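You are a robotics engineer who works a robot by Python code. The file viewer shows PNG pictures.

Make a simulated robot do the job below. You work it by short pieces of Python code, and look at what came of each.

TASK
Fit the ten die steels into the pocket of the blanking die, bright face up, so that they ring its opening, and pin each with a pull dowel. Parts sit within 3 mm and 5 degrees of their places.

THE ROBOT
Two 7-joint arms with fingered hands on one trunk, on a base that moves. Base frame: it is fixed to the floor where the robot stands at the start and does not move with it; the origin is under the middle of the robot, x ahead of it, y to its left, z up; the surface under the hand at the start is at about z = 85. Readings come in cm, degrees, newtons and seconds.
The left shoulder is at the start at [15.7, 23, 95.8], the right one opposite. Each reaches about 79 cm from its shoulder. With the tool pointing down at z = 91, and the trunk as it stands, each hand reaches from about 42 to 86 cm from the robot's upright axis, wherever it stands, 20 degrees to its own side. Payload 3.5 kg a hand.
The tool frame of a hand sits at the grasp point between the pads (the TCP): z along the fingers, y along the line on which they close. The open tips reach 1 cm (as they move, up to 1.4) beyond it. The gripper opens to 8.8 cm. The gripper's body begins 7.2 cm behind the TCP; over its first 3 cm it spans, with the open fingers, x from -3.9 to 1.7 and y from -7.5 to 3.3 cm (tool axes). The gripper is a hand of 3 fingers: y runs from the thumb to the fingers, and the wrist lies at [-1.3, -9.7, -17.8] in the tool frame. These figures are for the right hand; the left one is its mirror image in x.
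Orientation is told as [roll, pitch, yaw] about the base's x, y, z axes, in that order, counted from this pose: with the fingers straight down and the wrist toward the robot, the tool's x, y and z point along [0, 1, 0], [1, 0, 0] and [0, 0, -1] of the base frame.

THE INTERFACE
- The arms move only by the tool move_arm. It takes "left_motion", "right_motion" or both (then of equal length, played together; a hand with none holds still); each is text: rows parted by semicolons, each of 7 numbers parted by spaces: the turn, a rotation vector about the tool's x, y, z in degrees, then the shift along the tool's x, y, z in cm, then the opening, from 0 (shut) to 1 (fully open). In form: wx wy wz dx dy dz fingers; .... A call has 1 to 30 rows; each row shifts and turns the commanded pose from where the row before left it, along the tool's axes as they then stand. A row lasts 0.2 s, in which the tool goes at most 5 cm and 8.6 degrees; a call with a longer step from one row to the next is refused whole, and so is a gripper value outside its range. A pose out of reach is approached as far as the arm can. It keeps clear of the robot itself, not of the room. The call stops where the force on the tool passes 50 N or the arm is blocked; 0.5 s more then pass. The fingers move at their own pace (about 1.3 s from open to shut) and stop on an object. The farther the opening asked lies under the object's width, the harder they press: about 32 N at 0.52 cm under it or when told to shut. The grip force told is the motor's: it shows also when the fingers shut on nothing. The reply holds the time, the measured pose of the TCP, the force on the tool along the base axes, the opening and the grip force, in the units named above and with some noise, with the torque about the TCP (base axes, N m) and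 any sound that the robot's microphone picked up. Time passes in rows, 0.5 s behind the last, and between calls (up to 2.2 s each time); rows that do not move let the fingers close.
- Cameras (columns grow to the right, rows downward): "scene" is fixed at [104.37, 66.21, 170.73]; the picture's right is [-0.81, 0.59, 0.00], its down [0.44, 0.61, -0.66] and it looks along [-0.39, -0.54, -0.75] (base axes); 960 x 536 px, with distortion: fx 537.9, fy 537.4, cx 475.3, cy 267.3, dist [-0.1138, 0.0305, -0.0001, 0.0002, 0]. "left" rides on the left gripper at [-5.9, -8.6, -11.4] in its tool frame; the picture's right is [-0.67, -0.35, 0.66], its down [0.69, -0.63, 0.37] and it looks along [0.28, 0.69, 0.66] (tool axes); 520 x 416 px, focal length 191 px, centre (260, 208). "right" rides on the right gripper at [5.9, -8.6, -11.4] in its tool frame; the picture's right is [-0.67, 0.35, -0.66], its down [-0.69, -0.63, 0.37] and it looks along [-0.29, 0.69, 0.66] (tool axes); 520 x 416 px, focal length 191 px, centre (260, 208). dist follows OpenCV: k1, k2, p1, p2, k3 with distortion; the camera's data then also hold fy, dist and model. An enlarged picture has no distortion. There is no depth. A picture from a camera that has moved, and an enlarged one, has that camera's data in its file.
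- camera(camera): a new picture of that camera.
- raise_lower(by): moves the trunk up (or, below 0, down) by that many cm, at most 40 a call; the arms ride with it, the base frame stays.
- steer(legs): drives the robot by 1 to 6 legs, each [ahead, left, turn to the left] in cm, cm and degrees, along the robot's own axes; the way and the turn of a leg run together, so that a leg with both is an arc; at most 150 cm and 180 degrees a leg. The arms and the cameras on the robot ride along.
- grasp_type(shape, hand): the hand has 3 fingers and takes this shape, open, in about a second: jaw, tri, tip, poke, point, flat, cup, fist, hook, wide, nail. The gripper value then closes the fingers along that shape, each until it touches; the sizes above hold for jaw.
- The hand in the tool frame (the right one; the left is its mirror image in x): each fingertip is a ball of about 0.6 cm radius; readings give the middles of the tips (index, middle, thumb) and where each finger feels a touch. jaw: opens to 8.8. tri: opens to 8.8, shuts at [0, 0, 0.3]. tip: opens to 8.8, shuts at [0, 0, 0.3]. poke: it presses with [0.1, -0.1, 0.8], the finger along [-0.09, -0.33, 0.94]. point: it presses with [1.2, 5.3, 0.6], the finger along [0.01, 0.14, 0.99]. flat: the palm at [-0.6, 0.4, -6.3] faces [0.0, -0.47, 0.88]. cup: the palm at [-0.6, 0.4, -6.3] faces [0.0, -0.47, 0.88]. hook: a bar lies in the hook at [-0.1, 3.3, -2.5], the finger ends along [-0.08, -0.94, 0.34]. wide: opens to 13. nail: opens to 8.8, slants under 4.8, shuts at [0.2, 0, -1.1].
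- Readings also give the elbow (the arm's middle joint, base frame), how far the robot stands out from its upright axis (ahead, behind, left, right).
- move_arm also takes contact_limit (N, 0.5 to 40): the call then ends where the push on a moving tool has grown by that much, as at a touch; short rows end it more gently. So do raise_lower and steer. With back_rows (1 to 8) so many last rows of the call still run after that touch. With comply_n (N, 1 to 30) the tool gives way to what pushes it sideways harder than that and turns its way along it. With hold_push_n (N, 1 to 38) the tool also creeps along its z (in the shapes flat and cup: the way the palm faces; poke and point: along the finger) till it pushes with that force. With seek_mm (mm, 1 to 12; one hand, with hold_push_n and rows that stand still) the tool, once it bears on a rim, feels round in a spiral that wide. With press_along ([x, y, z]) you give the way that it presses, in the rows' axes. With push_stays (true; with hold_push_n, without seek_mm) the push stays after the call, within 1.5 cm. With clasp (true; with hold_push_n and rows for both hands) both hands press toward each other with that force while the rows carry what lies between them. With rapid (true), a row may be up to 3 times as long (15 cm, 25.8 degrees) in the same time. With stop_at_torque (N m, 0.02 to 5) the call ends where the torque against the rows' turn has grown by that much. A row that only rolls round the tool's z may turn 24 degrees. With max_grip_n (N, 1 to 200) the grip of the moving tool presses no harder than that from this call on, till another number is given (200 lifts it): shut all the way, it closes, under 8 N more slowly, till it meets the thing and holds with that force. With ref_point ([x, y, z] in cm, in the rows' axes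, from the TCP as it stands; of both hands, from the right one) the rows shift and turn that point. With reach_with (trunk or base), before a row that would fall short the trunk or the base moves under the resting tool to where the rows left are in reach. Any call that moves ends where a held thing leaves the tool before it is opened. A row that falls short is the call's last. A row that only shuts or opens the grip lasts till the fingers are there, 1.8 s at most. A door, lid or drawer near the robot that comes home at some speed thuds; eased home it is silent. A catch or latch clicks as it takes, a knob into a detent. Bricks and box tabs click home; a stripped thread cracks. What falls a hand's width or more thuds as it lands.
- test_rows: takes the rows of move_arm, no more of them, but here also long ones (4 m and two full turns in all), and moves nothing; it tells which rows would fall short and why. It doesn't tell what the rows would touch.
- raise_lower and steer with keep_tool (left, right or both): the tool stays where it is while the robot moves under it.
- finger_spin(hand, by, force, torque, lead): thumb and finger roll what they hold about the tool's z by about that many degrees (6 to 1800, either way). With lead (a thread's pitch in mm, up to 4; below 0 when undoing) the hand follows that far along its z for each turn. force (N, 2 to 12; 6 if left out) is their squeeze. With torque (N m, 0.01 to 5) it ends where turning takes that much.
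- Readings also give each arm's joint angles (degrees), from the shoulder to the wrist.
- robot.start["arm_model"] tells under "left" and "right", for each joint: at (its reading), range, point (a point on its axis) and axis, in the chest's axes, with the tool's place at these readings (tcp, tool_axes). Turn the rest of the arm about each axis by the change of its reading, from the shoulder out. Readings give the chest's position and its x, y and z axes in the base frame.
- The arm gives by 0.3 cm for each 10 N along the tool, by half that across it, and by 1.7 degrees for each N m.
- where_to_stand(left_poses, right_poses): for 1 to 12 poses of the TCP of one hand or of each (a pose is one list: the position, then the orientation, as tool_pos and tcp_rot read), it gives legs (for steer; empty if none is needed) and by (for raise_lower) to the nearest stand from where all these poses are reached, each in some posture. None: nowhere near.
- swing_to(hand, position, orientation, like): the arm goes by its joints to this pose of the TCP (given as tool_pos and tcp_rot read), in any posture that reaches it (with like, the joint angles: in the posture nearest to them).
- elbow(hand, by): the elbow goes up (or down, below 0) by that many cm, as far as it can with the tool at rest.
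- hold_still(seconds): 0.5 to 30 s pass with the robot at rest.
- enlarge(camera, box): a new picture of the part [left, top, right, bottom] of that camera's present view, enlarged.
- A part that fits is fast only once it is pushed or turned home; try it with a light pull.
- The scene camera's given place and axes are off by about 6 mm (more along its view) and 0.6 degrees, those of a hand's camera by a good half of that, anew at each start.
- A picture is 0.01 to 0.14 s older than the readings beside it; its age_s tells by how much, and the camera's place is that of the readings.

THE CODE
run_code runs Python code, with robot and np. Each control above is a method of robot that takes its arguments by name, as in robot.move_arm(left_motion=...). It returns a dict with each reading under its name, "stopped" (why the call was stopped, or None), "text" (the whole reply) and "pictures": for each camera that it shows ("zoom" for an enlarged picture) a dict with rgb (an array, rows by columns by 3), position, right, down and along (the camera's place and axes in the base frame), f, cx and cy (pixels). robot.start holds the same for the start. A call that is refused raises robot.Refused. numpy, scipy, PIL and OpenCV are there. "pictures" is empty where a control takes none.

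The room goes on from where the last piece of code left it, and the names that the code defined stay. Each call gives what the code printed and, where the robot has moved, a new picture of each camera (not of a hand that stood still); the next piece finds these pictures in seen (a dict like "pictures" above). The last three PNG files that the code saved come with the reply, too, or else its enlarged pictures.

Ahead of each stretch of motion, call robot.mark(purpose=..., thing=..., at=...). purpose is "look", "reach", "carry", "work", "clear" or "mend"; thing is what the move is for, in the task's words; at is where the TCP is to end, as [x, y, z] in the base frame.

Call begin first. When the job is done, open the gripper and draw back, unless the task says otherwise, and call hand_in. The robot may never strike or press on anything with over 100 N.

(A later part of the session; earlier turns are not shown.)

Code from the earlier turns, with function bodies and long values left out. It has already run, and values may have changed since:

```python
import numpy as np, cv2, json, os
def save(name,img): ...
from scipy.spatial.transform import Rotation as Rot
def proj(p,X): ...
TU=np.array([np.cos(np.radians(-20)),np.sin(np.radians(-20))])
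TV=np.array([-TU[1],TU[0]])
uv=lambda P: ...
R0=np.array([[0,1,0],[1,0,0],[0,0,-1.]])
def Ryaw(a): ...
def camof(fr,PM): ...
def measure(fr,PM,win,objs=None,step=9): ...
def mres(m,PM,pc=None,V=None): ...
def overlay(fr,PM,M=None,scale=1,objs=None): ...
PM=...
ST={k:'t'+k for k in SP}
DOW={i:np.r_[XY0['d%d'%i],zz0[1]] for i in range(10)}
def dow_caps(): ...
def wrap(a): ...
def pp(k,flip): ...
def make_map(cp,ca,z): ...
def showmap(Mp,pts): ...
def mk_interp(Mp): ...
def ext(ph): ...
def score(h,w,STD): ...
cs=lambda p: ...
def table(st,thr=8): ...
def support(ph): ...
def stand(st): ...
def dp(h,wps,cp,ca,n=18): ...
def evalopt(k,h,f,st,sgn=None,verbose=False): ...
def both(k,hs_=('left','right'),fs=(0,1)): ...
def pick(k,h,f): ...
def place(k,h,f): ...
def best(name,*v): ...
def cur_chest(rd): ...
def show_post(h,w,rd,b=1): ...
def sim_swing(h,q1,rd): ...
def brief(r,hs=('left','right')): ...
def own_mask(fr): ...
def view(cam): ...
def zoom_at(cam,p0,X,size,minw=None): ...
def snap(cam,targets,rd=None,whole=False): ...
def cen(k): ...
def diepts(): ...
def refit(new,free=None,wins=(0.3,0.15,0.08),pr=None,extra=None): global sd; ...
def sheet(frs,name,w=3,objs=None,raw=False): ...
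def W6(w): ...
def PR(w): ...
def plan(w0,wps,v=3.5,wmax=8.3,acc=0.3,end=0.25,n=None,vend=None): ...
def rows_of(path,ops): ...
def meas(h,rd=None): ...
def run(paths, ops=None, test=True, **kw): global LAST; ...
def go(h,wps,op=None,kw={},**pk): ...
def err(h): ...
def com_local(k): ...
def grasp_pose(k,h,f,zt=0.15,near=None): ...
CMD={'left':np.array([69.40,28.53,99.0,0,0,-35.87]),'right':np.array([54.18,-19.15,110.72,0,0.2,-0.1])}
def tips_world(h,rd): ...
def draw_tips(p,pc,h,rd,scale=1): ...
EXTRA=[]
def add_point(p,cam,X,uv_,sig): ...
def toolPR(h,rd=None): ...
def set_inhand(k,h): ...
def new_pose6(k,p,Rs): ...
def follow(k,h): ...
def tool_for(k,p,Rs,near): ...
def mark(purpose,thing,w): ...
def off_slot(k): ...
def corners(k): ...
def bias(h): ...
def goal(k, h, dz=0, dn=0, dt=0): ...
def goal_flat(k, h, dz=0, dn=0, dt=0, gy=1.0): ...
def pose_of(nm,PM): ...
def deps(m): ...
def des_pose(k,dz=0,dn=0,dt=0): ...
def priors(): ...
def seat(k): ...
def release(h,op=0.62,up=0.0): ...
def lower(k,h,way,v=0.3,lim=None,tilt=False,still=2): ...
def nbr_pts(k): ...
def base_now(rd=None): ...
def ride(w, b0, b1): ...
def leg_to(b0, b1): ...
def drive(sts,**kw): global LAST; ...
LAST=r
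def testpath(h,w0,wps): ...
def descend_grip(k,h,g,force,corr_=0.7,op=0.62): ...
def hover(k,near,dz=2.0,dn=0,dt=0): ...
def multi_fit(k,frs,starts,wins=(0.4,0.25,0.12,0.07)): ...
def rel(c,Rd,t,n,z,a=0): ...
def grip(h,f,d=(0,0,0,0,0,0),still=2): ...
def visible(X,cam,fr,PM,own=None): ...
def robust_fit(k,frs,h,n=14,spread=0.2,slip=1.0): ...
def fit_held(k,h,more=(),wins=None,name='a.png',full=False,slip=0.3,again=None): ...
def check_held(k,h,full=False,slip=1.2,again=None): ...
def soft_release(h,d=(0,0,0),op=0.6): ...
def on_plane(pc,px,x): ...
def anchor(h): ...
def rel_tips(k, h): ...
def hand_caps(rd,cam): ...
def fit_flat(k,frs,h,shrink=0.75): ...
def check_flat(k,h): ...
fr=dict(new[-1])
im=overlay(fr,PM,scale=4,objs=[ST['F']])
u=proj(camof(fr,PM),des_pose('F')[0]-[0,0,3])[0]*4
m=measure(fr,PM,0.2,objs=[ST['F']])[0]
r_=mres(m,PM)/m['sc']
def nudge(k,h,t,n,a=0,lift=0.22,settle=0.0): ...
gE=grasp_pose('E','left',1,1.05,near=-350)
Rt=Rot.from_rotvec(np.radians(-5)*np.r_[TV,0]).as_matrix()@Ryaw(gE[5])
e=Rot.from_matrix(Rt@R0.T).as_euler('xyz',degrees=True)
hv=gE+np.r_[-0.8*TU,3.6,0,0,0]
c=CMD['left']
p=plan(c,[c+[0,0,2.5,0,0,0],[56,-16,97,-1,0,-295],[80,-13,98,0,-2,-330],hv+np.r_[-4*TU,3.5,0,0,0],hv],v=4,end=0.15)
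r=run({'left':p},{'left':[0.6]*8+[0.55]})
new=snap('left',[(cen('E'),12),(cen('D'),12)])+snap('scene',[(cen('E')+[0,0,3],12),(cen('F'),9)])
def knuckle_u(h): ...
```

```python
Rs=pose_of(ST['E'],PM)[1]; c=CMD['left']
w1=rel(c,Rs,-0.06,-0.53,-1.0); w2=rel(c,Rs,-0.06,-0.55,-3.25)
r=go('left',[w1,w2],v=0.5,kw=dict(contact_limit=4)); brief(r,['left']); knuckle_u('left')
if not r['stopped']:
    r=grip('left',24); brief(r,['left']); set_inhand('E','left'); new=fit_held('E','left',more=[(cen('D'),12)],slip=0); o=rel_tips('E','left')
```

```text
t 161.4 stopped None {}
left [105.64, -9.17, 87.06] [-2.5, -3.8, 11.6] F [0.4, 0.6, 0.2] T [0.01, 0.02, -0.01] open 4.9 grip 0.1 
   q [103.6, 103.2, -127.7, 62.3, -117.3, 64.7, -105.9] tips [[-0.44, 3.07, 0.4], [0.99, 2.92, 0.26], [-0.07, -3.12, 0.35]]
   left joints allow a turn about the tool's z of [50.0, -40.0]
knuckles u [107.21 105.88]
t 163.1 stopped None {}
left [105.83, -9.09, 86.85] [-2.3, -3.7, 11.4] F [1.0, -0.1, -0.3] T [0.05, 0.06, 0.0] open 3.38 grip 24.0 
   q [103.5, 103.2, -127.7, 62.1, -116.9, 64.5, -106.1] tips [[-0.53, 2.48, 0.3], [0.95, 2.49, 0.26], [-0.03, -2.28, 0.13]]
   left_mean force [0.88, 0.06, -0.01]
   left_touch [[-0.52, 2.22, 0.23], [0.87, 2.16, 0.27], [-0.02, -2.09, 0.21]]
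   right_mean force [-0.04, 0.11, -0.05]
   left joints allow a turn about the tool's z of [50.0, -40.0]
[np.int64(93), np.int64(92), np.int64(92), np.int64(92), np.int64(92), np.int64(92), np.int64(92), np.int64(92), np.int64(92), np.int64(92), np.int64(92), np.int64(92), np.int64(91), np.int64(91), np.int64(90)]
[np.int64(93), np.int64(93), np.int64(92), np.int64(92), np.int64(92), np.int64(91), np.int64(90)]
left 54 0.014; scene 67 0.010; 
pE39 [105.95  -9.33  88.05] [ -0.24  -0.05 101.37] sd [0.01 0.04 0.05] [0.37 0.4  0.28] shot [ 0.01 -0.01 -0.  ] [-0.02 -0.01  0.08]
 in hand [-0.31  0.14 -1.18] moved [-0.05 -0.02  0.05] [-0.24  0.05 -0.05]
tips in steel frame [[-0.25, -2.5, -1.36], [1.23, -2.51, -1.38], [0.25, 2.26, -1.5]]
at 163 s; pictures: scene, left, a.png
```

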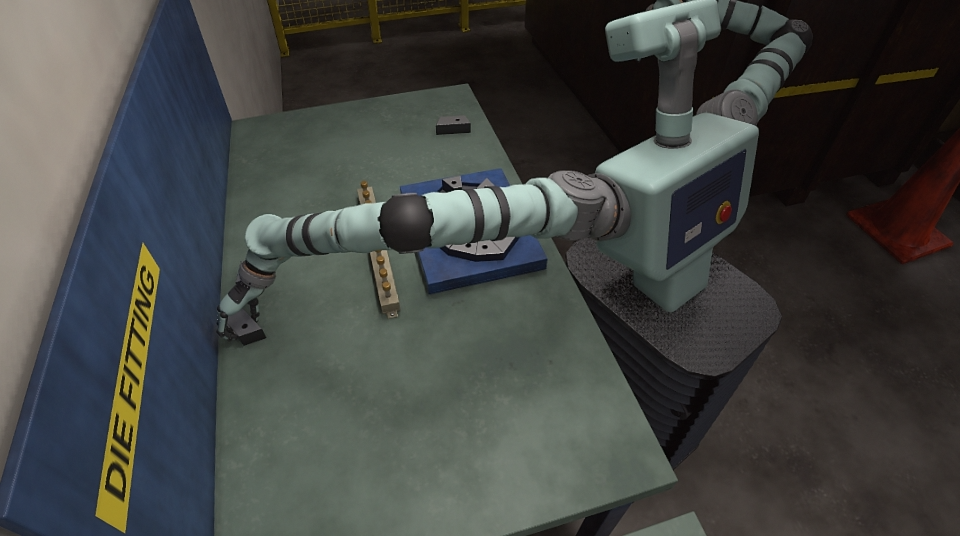

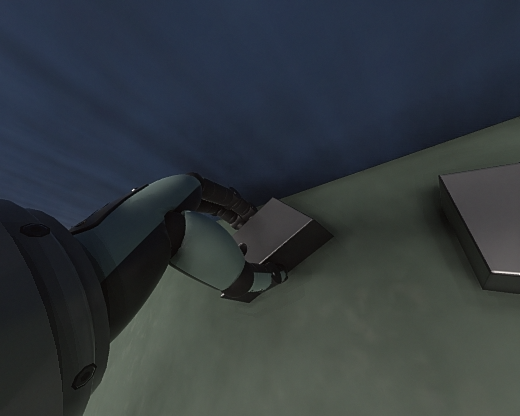

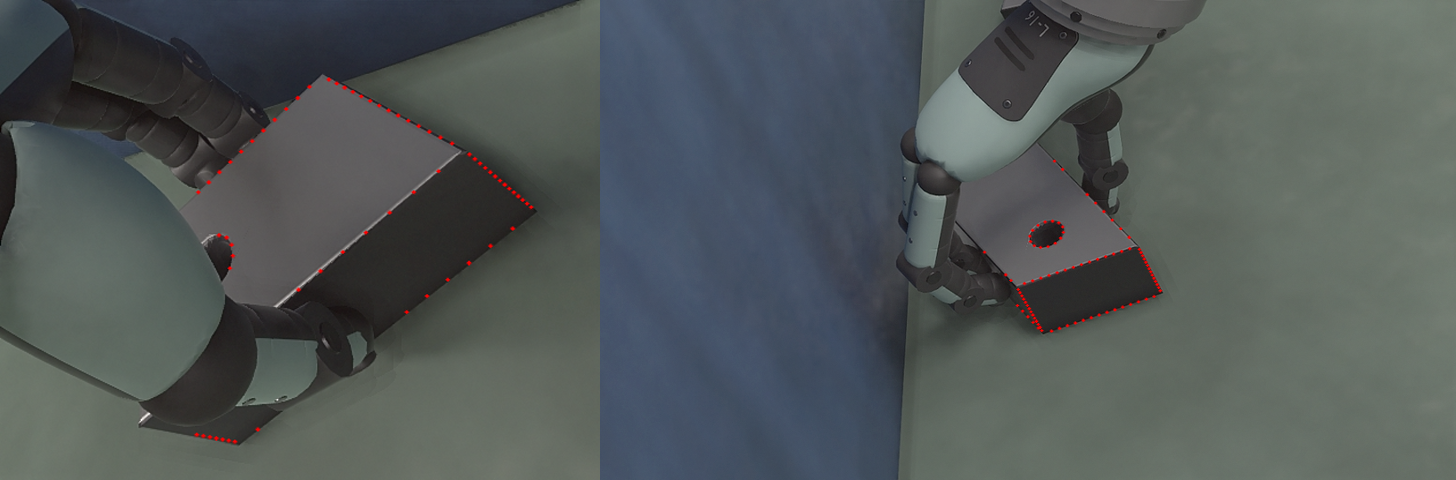

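```python
tg=tool_for('E',*des_pose('E',3.2,-0.1,-0.7),-245); mark('carry','die steel',tg-[0,0,3.2,0,0,0]); c=CMD['left']; print(tg)
rp=c[3:5]
p=plan(c,[c+np.r_[-0.3*TU,2,0,0,0],[100,-8.5,93.5,*rp,-343],[86,-10,97.2,*rp,-322],[70,-14,97.5,*rp,-283],tg+[3,0.3,3.6,0,0,-6],tg+[0.2,0,1.5,0,0,0],tg],v=1.9,wmax=4.5,acc=0.2,end=0.2); print(len(p))
r=run({'left':p},{'left':0}); brief(r,['left']); err('left')
new=check_held('E','left')
```

```text
[  55.56  -16.14   92.3    -2.35   -3.46 -244.94]
37
t 171.9 stopped None {}
left [55.42, -16.16, 92.39] [-2.0, -3.6, 114.8] F [0.9, -0.2, -7.1] T [-0.02, -0.01, 0.03] open 3.23 grip 24.0 
   q [104.4, 77.1, -92.4, 91.3, -88.2, 128.2, 13.2] tips [[-0.53, 2.44, 0.32], [0.95, 2.49, 0.26], [0.01, -2.42, 0.28]]
   left_touch [[-0.53, 2.13, 0.25], [0.89, 2.16, 0.33], [-0.03, -2.07, 0.26]]
   left joints allow a turn about the tool's z of [230.0, -120.0]
left meas-cmd [-0.14 -0.02  0.09  0.35 -0.14 -0.26]
[np.int64(55), np.int64(55), np.int64(55), np.int64(55), np.int64(54), np.int64(54), np.int64(54), np.int64(53), np.int64(53), np.int64(45), np.int64(39), np.int64(38), np.int64(37), np.int64(34), np.int64(25)]
[np.int64(57), np.int64(57), np.int64(57), np.int64(56), np.int64(55), np.int64(54), np.int64(46)]
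left 138 0.015; left 241 0.016; left 56 0.009; scene 80 0.011; 
pE40 [ 55.76 -15.93  93.08] [  -2.55   -7.86 -154.65] sd [0.02 0.02 0.04] [0.41 0.56 0.37] shot [ 0.08 -0.07 -0.01] [-0.06 -0.08  0.04]
 in hand [-0.43  0.1  -0.67] moved [-0.12 -0.04  0.52] [-2.37  7.53  0.17]
E off its place (t,n,z) [-0.71 -0.14  2.77] turn [-2.53 -7.86  0.14]
bottom corners off (t,n,z)
 [[-0.24 -0.3   2.13]
 [-0.32 -0.25  3.33]
 [-0.31 -0.26  3.28]
 [-0.25 -0.29  2.51]]
at 172 s; pictures: scene, left, a.png
```

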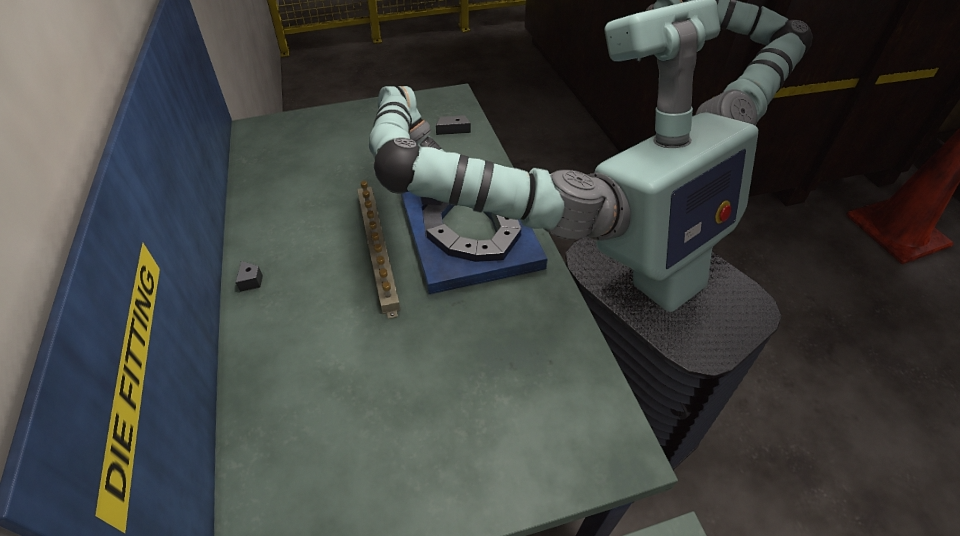

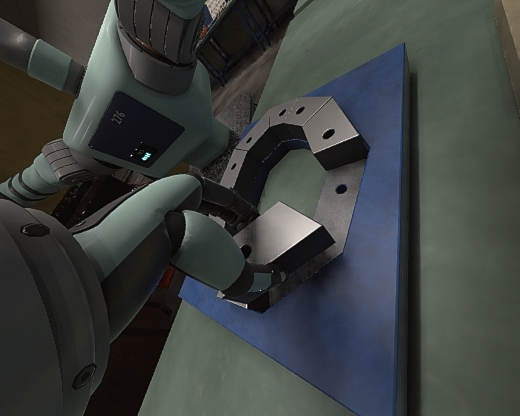

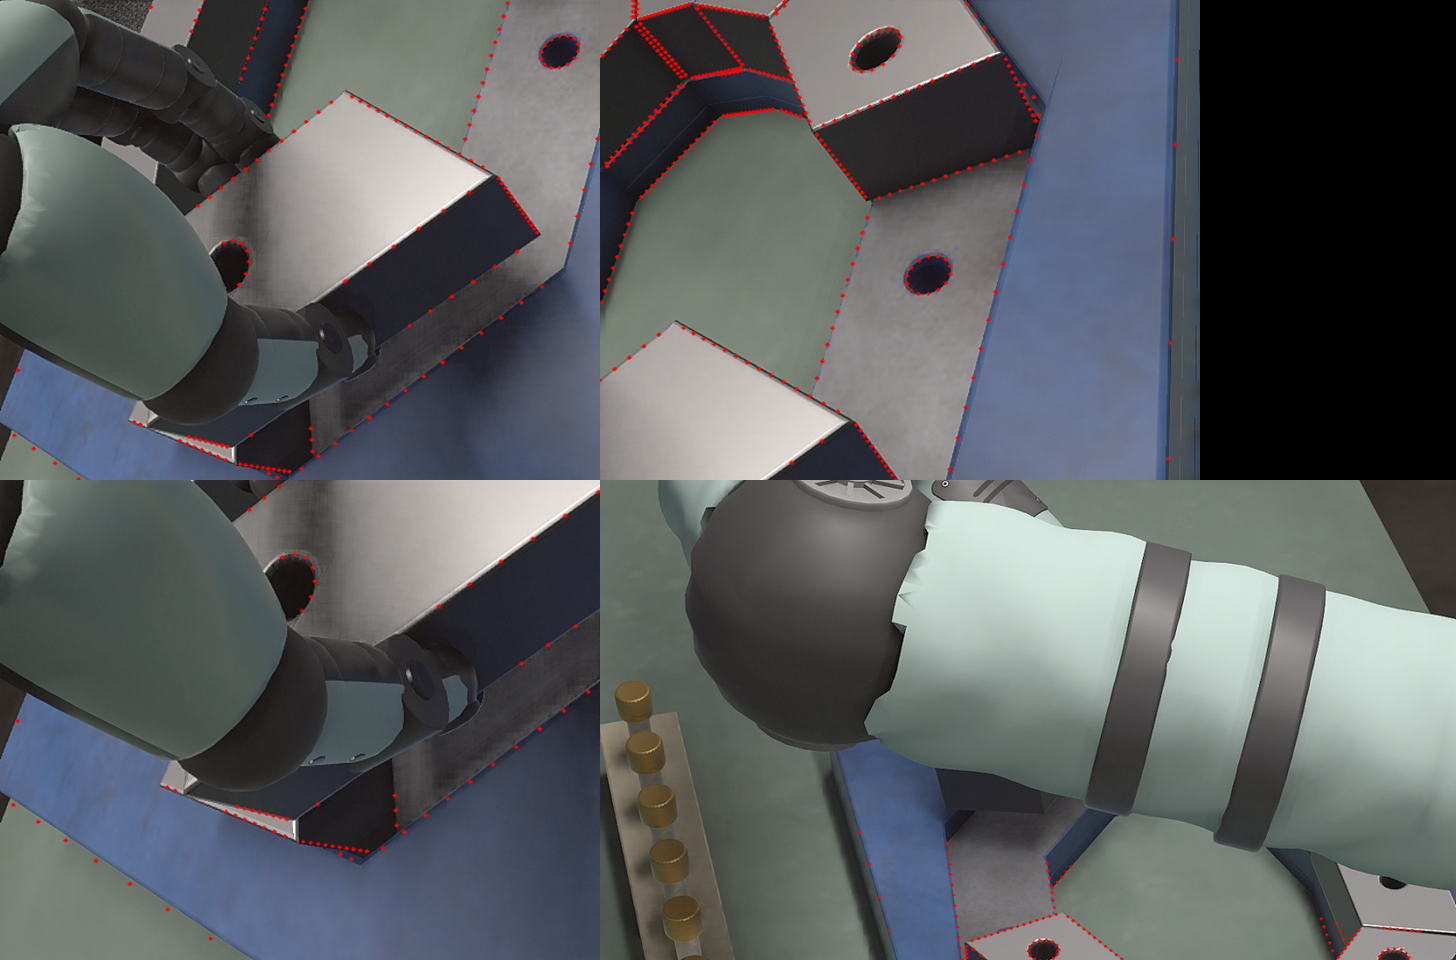

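```python
r=lower('E','left',[(2.6,-0.1,-0.65),(1.6,-0.12,-0.45)],v=0.5,tilt=True,still=0)
new=check_held('E','left',slip=0.3)
```

```text
t 174.5 stopped None {}
left [55.33, -16.36, 91.18] [-10.0, -1.1, 115.1] F [0.1, -0.4, -6.9] T [-0.04, -0.02, -0.01] open 3.23 grip 24.2 
   q [105.4, 73.5, -94.4, 91.4, -93.1, 129.3, 18.3] tips [[-0.53, 2.44, 0.32], [0.95, 2.49, 0.26], [-0.06, -2.43, 0.14]]
   left_touch [[-0.47, 2.08, 0.27], [0.99, 2.1, 0.31], [0.02, -1.98, 0.33]]
   left joints allow a turn about the tool's z of [230.0, -110.0]
left meas-cmd [-0.12 -0.11  0.08  0.21 -0.18 -0.12]
[np.int64(66), np.int64(66), np.int64(66), np.int64(66), np.int64(66), np.int64(66), np.int64(66), np.int64(66), np.int64(66), np.int64(66), np.int64(65), np.int64(65), np.int64(63), np.int64(60), np.int64(45)]
[np.int64(66), np.int64(66), np.int64(66), np.int64(66), np.int64(65), np.int64(65), np.int64(64)]
left 128 0.015; left 222 0.019; left 54 0.009; scene 151 0.014; 
pE41 [ 55.57 -16.19  91.99] [   0.27   -0.24 -155.1 ] sd [0.02 0.02 0.02] [0.36 0.45 0.26] shot [ 0.11 -0.02  0.05] [ 0.05 -0.08  0.04]
 in hand [-0.42  0.07 -0.75] moved [ 0.01 -0.04 -0.08] [0.32 0.36 0.2 ]
E off its place (t,n,z) [-0.42  0.01  1.69] turn [ 0.27 -0.24 -0.13]
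bottom corners off (t,n,z)
 [[-0.4   0.04  1.68]
 [-0.4   0.02  1.72]
 [-0.41  0.02  1.69]
 [-0.41  0.03  1.67]]
at 175 s; pictures: scene, left, a.png
```

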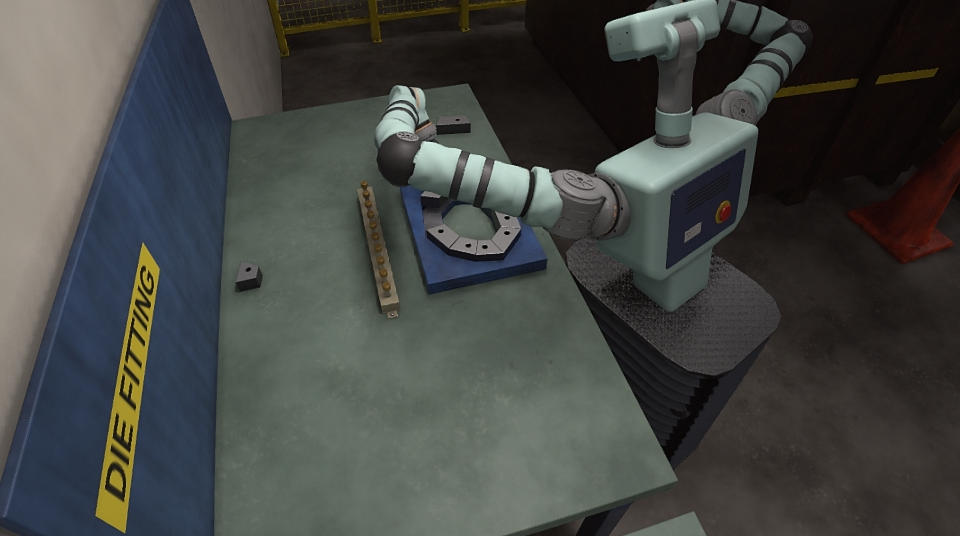

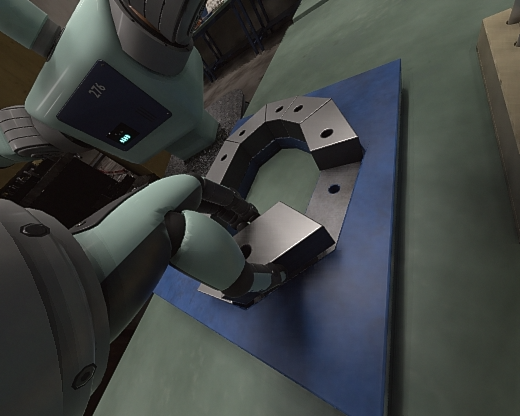

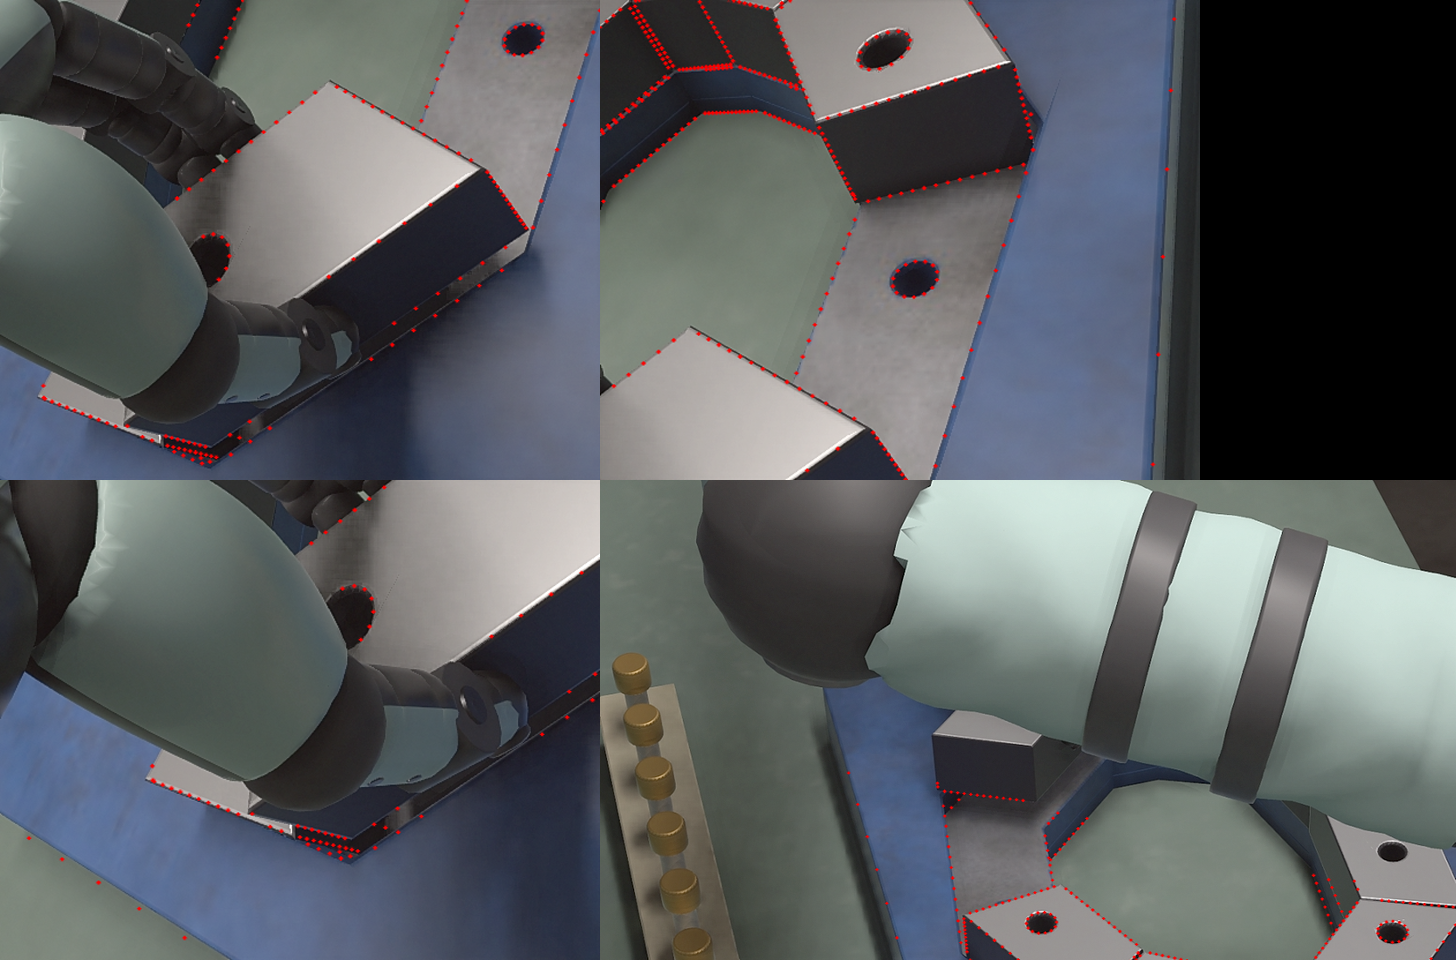

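```python
r=lower('E','left',[(1.3,-0.16,-0.25),(0.35,-0.08,-0.14),(0.12,0.02,0.03),(-0.16,0.04,0.04)],tilt=True)
new=check_flat('E','left')
```

```text
t 176.8 stopped None {}
left [54.87, -16.49, 89.55] [-10.3, -1.3, 115.2] F [2.0, 2.2, -2.0] T [-0.05, 0.02, -0.04] open 3.23 grip 24.3 
   q [103.1, 71.8, -94.1, 90.7, -92.7, 127.0, 19.8] tips [[-0.53, 2.44, 0.32], [0.95, 2.49, 0.26], [0.03, -2.45, 0.27]]
   left_mean force [1.92, 1.83, -1.98]
   left_touch [[-0.53, 2.12, 0.28], [0.88, 2.13, 0.27], [0.01, -2.06, 0.25]]
   right_mean force [-0.11, -0.01, 0.33]
   left joints allow a turn about the tool's z of [230.0, -110.0]
left meas-cmd [-0.18 -0.02  0.3   0.15 -0.12 -0.15]
[96, 90, 90, 90, 90, 87, 86, 85]
left 104 0.019; left 248 0.019; left 54 0.013; scene 190 0.016; 
E off its place (t,n,z) [-0.02 -0.13  0.  ] turn [ 0.    0.   -0.31]
sd [0.02 0.01 0.01]
at 177 s; pictures: scene, left, a.png
```

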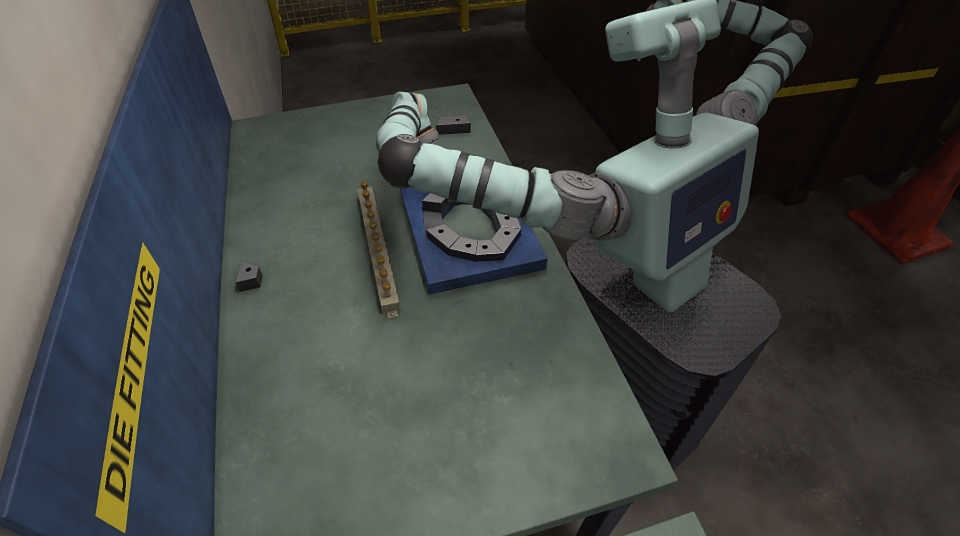

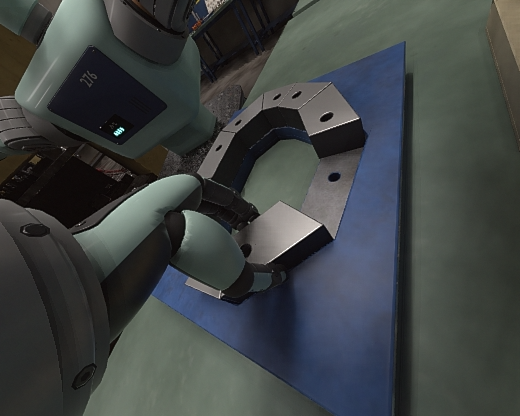

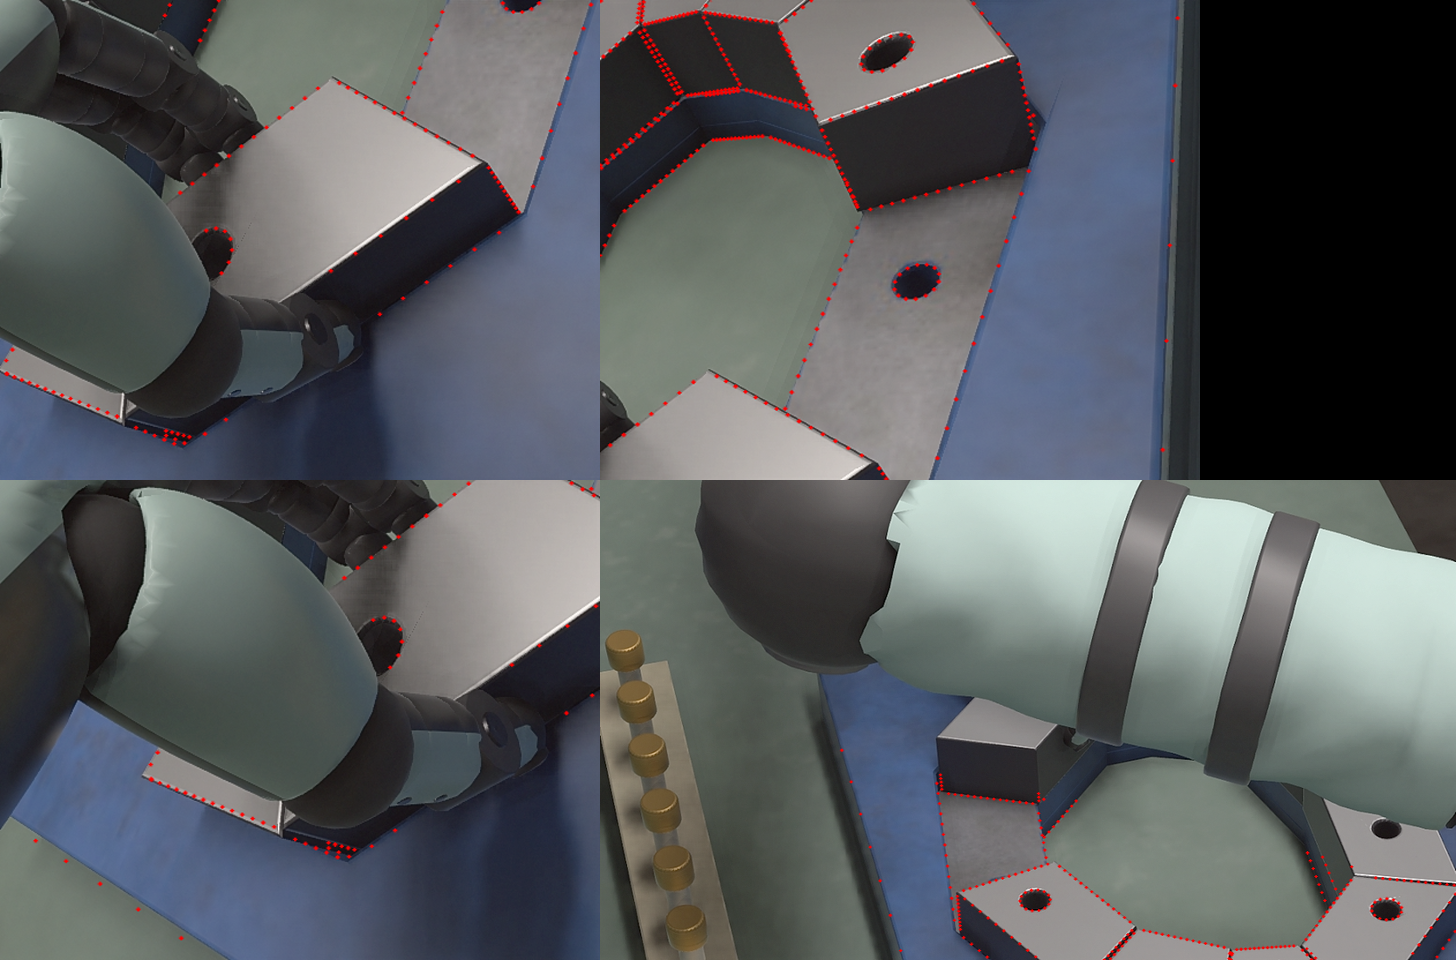

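```python
def tight_caps(fr):
    rd=fr['rd']; c=hand_caps(rd,'scene'); fr['caps']=[(a,b,{6.8:5.0,6.5:4.8,5.5:4.8}.get(r,r*0.8)) for a,b,r in c]+dow_caps()
def fit6(k,frs,h):
    old=ST[k]; p,Rs=pose_of(old,PM); nm=new_pose6(k,p,Rs)
    for fr in frs:
        fr['steels']=[nm if o==old else o for o in fr['steels']]
        if fr['cam']==h: fr['held']=nm
        else: tight_caps(fr)
    rng=np.random.default_rng(0); mu=PM[nm].copy()
    multi_fit(k,[frs[0],frs[-1]],[mu]+[mu+np.r_[rng.normal(0,0.1,3),rng.normal(0,0.02,3)] for i in range(8)],wins=(0.2,0.12,0.07))
    s_=refit(frs,free=[nm,'n%d'%frs[0]['shot']],wins=(0.07,)); off_slot(k); corners(k); print('sd',s_[nm][:3],np.degrees(s_[nm][3:])); sheet(frs,'a.png',w=2)
fit6('E',new,'left')
```

```text
[np.int64(86), np.int64(86), np.int64(86), np.int64(86), np.int64(84), np.int64(84), np.int64(84), np.int64(83), np.int64(79)]
left 99 0.018; left 247 0.018; left 48 0.014; scene 287 0.013; 
E off its place (t,n,z) [-0.03 -0.1   0.04] turn [ 0.77 -0.22  0.03]
bottom corners off (t,n,z)
 [[-0.02 -0.06  0.05]
 [-0.02 -0.06  0.09]
 [-0.02 -0.06  0.03]
 [-0.02 -0.06  0.01]]
sd [0.01 0.01 0.02] [0.34 0.38 0.27]
at 177 s; pictures: a.png
```

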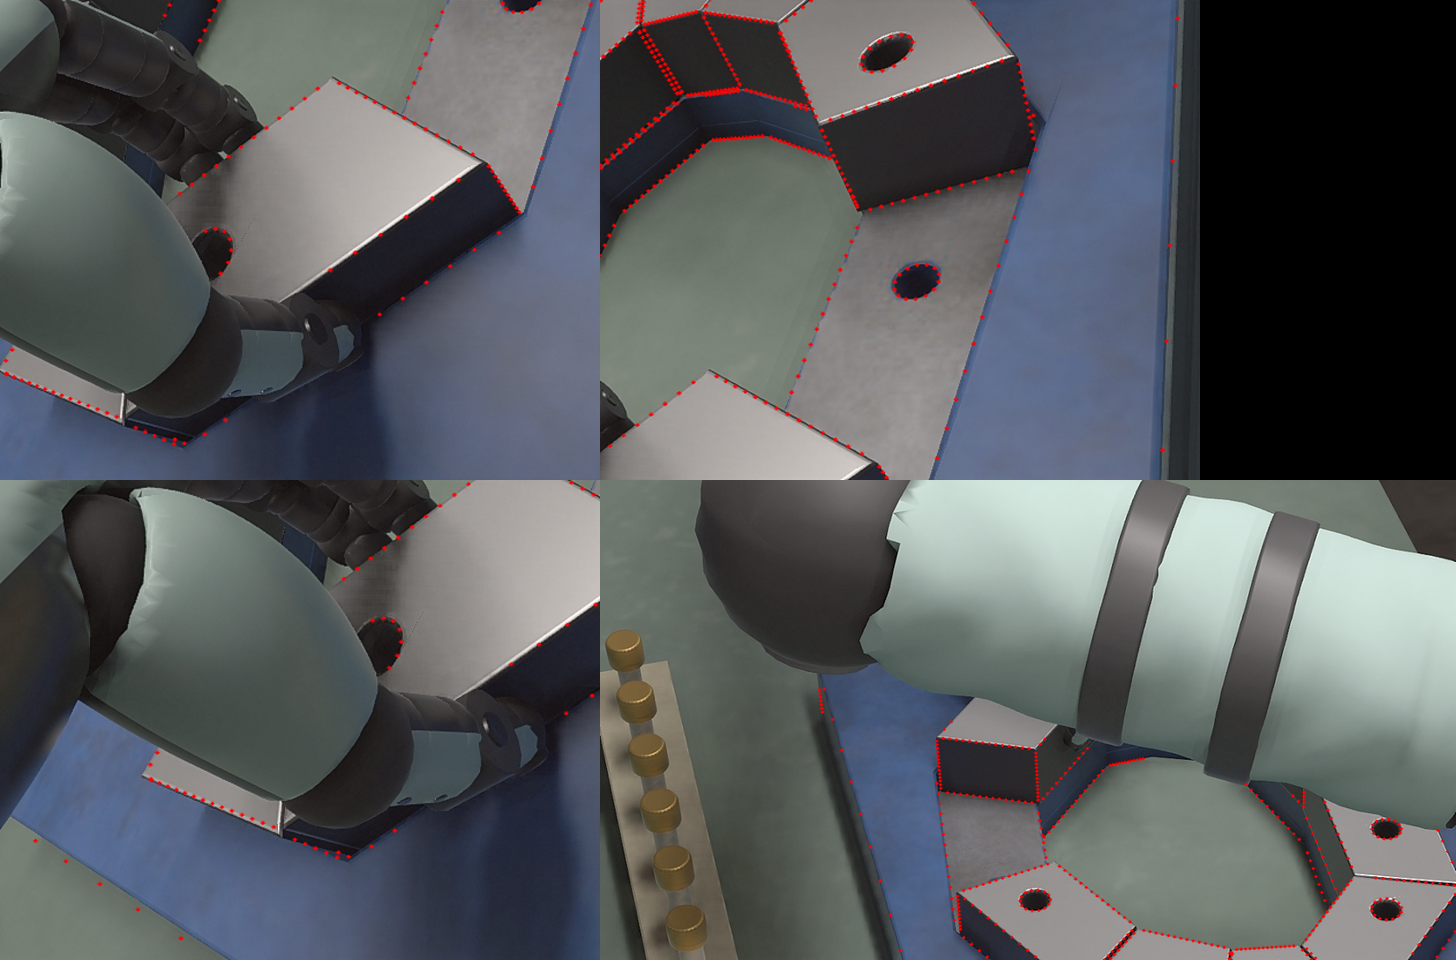

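```python
pd,Rd=des_pose('E'); c=CMD['left']; c1=rel(c,Rd,0.0,0.1,-0.05)
r=run({'left':np.array([c,c1,c1])},test=False)
r=release('left',0.6); seat('E'); seat('F'); anchor('left')
gD=grasp_pose('D','left',0,1.1,near=-390); print(gD)
hv=gD+np.r_[-0.8*TU,4.2,0,0,0]
c=CMD['left']; mark('reach','die steel',gD)
p=plan(c,[c+[0,0,2.5,0,0,0],[61,-16,97,-6,0,-258],[78,-17,98,-1,0,-330],hv+np.r_[-4*TU,3.5,0,0,8],hv],v=4,end=0.15); print(len(p))
r=run({'left':p},{'left':[0.6]*8+[0.57]}); brief(r,['left']); err('left')
new=snap('left',[(cen('D'),12)])+snap('scene',[(cen('D')+[0,0,3],12),(cen('F'),9)]); [tight_caps(fr) for fr in new[1:]]; refit(new,extra=EXTRA); off_slot('F'); off_slot('E'); sheet(new,'a.png',w=2); o=rel_tips('D','left'); knuckle_u('left')
```

```text
[ 100.12  -21.22   87.      0.      0.   -389.99]
25
t 186.5 stopped None {}
left [99.25, -21.04, 91.0] [0.1, 0.2, -29.9] F [-0.7, -0.5, -0.3] T [-0.03, 0.02, -0.02] open 4.97 grip 0.0 
   q [108.6, 98.4, -121.7, 59.4, -100.2, 53.4, -146.6] tips [[-0.46, 3.1, 0.44], [0.87, 3.05, 0.36], [-0.06, -3.21, 0.35]]
   left joints allow a turn about the tool's z of [10.0, -50.0]
left meas-cmd [-0.12 -0.09 -0.2   0.1   0.2   0.09]
left 89 0.009; scene 93 0.013; scene 6 0.004; 
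F off its place (t,n,z) [-0.08 -0.06  0.  ] turn [0.   0.   1.08]
E off its place (t,n,z) [-0.05 -0.11  0.  ] turn [0.   0.   0.04]
tips in steel frame [[0.99, 2.26, 2.56], [-0.34, 2.2, 2.64], [0.61, -4.05, 2.67]]
knuckles u [105.56 106.  ]
at 187 s; pictures: scene, left, a.png
```

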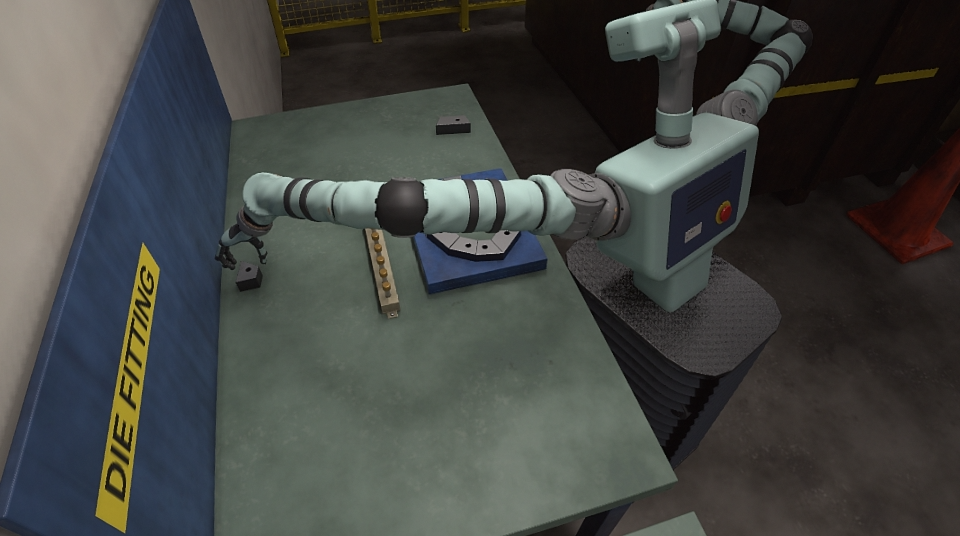

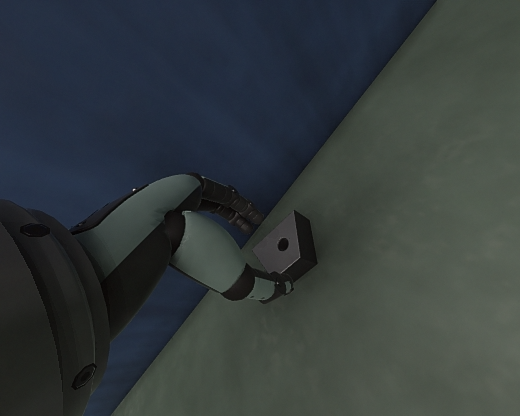

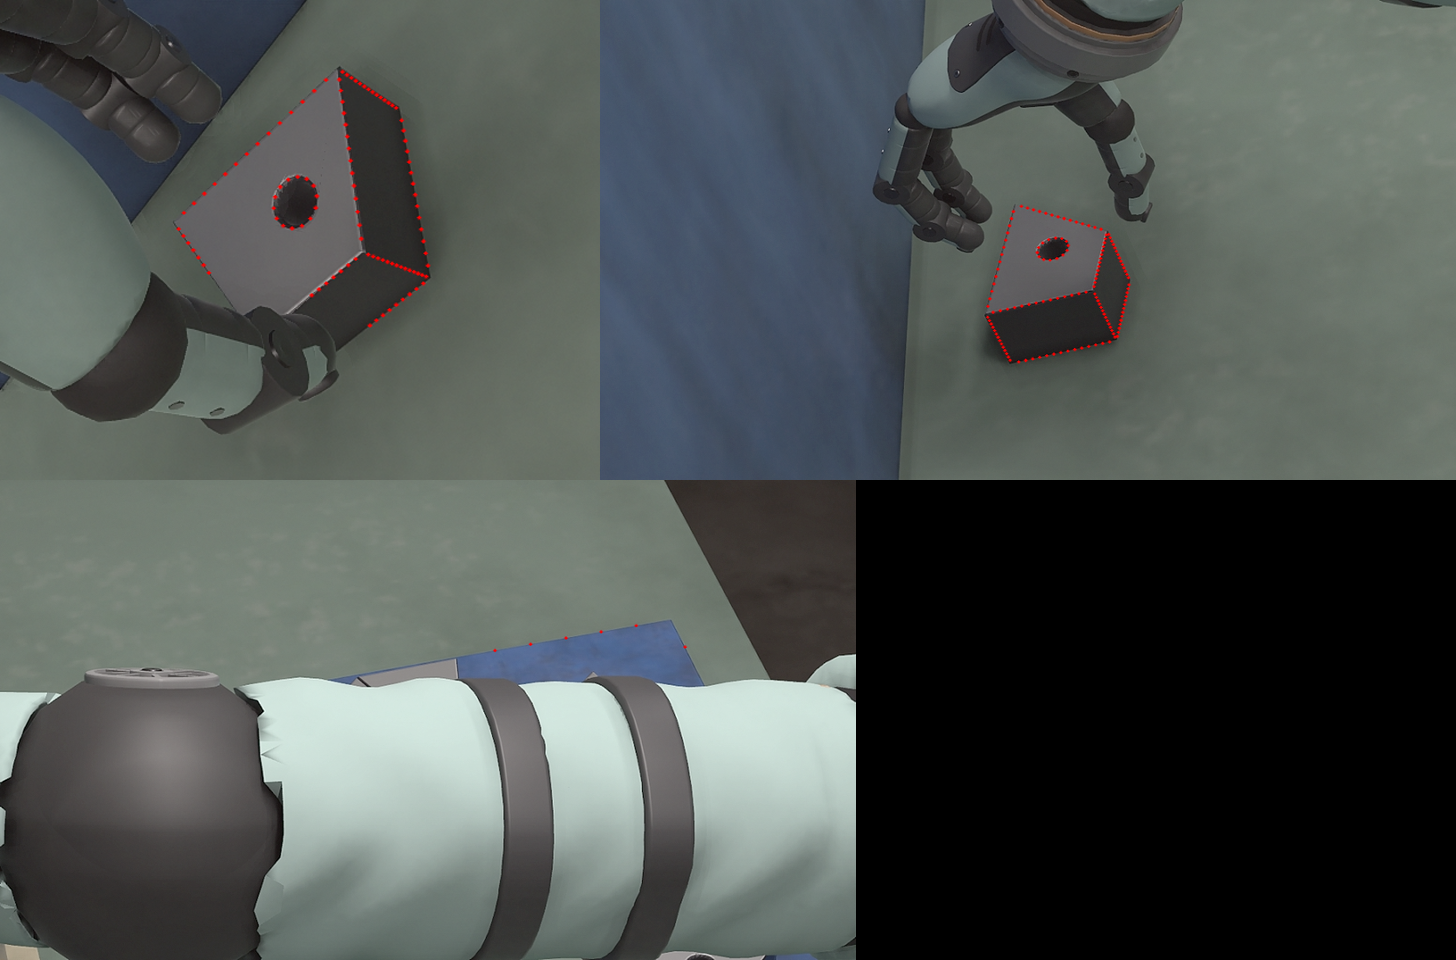

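```python
Rs=pose_of(ST['D'],PM)[1]; c=CMD['left']
w1=rel(c,Rs,-0.19,0.86,-1.4); w2=rel(c,Rs,-0.21,0.9,-3.9)
p=plan(c,[w1,w2],v=0.7); n=len(p)-1; p=np.vstack([p]+[p[-1:]]*4)
r=run({'left':p},{'left':[0.57]*(n+1)+[0]},max_grip_n=20); brief(r,['left'])
set_inhand('D','left'); new=fit_held('D','left',slip=0); o=rel_tips('D','left')
us=np.arange(-2,14,1.); vs=np.arange(2,36,2.); hs=np.arange(-30,16,5.)
STD=np.stack(np.meshgrid(us,vs,hs,indexing='ij'),-1).reshape(-1,3)
def anyyaw(h,P,yaws_,br): return np.max([score(h,[P[0],P[1],90,y],STD)[:,br] for y in yaws_],0)
pD=score('left',pp('D',0)[1],STD)[:,1]
for name,f,br in (('A0 b0',0,0),('A1 b1',1,1),('A0 b1',0,1)):
    v=[pD,score('right',pp('A',f)[0],STD)[:,br],score('right',pp('A',f)[1],STD)[:,br]]
    v+=[np.min([anyyaw('right',DOW[i],range(-50,20,10),br) for i in range(5)],0),np.min([anyyaw('left',DOW[i],range(-60,10,10),1) for i in range(5,10)],0)]
    Hs=PM['H'].reshape(-1,2)
    v+=[np.min([anyyaw('right',Hs[i],range(-80,50,10),br) for i in (9,0,1,2,3)],0),np.min([anyyaw('left',Hs[i],range(-90,40,10),1) for i in (4,5,6,7,8)],0)]
    best(name,*v)
```

```text
t 190.0 stopped None {}
left [100.15, -21.42, 86.92] [0.1, 0.2, -29.9] F [-1.8, 1.0, 0.3] T [0.01, 0.03, -0.01] open 3.38 grip 19.7 
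   q [99.4, 94.2, -120.7, 55.0, -92.3, 45.9, -145.5] tips [[-0.53, 2.32, 0.26], [1.03, 2.41, 0.24], [0.06, -2.49, 0.33]]
   left_mean force [-0.51, 0.2, -0.28]
   left_touch [[-0.54, 1.98, 0.35], [1.05, 1.99, 0.31], [0.0, -2.22, 0.15]]
   right_mean force [0.01, -0.06, -0.15]
   left joints allow a turn about the tool's z of [10.0, -50.0]
[np.int64(133), np.int64(133), np.int64(133), np.int64(133), np.int64(132), np.int64(132), np.int64(132), np.int64(132), np.int64(132), np.int64(132), np.int64(132), np.int64(132), np.int64(132), np.int64(132), np.int64(132)]
[np.int64(133), np.int64(133), np.int64(133), np.int64(132), np.int64(132), np.int64(132), np.int64(132)]
left 67 0.010; scene 80 0.012; 
pD46 [100.3  -20.89  88.08] [  -0.18    0.14 -120.31] sd [0.01 0.05 0.05] [0.37 0.31 0.29] shot [-0.   -0.01  0.01] [-0.02  0.    0.04]
 in hand [ 0.54 -0.14 -1.16] moved [ 0.01 -0.01 -0.01] [0.18 0.14 0.3 ]
tips in steel frame [[1.02, 2.5, -1.43], [-0.54, 2.58, -1.41], [0.46, -2.32, -1.5]]
A0 b0 [([2, 2, 5], [43, 18, 34, 22, 31, 19, 19]), ([3, 2, 5], [44, 17, 34, 26, 33, 20, 17]), ([1, 4, 5], [39, 17, 37, 19, 22, 19, 23])]
A1 b1 [([9, 34, -15], [21, 26, 19, 36, 29, 20, 20]), ([11, 34, -20], [24, 27, 18, 34, 37, 20, 19]), ([9, 32, -15], [24, 25, 19, 35, 32, 18, 19])]
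A0 b1 [([2, 14, 0], [32, 49, 34, 31, 26, 26, 25]), ([2, 18, -5], [33, 53, 34, 26, 29, 26, 24]), ([3, 14, 0], [33, 48, 33, 33, 29, 24, 24])]
at 190 s; pictures: scene, left, a.png
```

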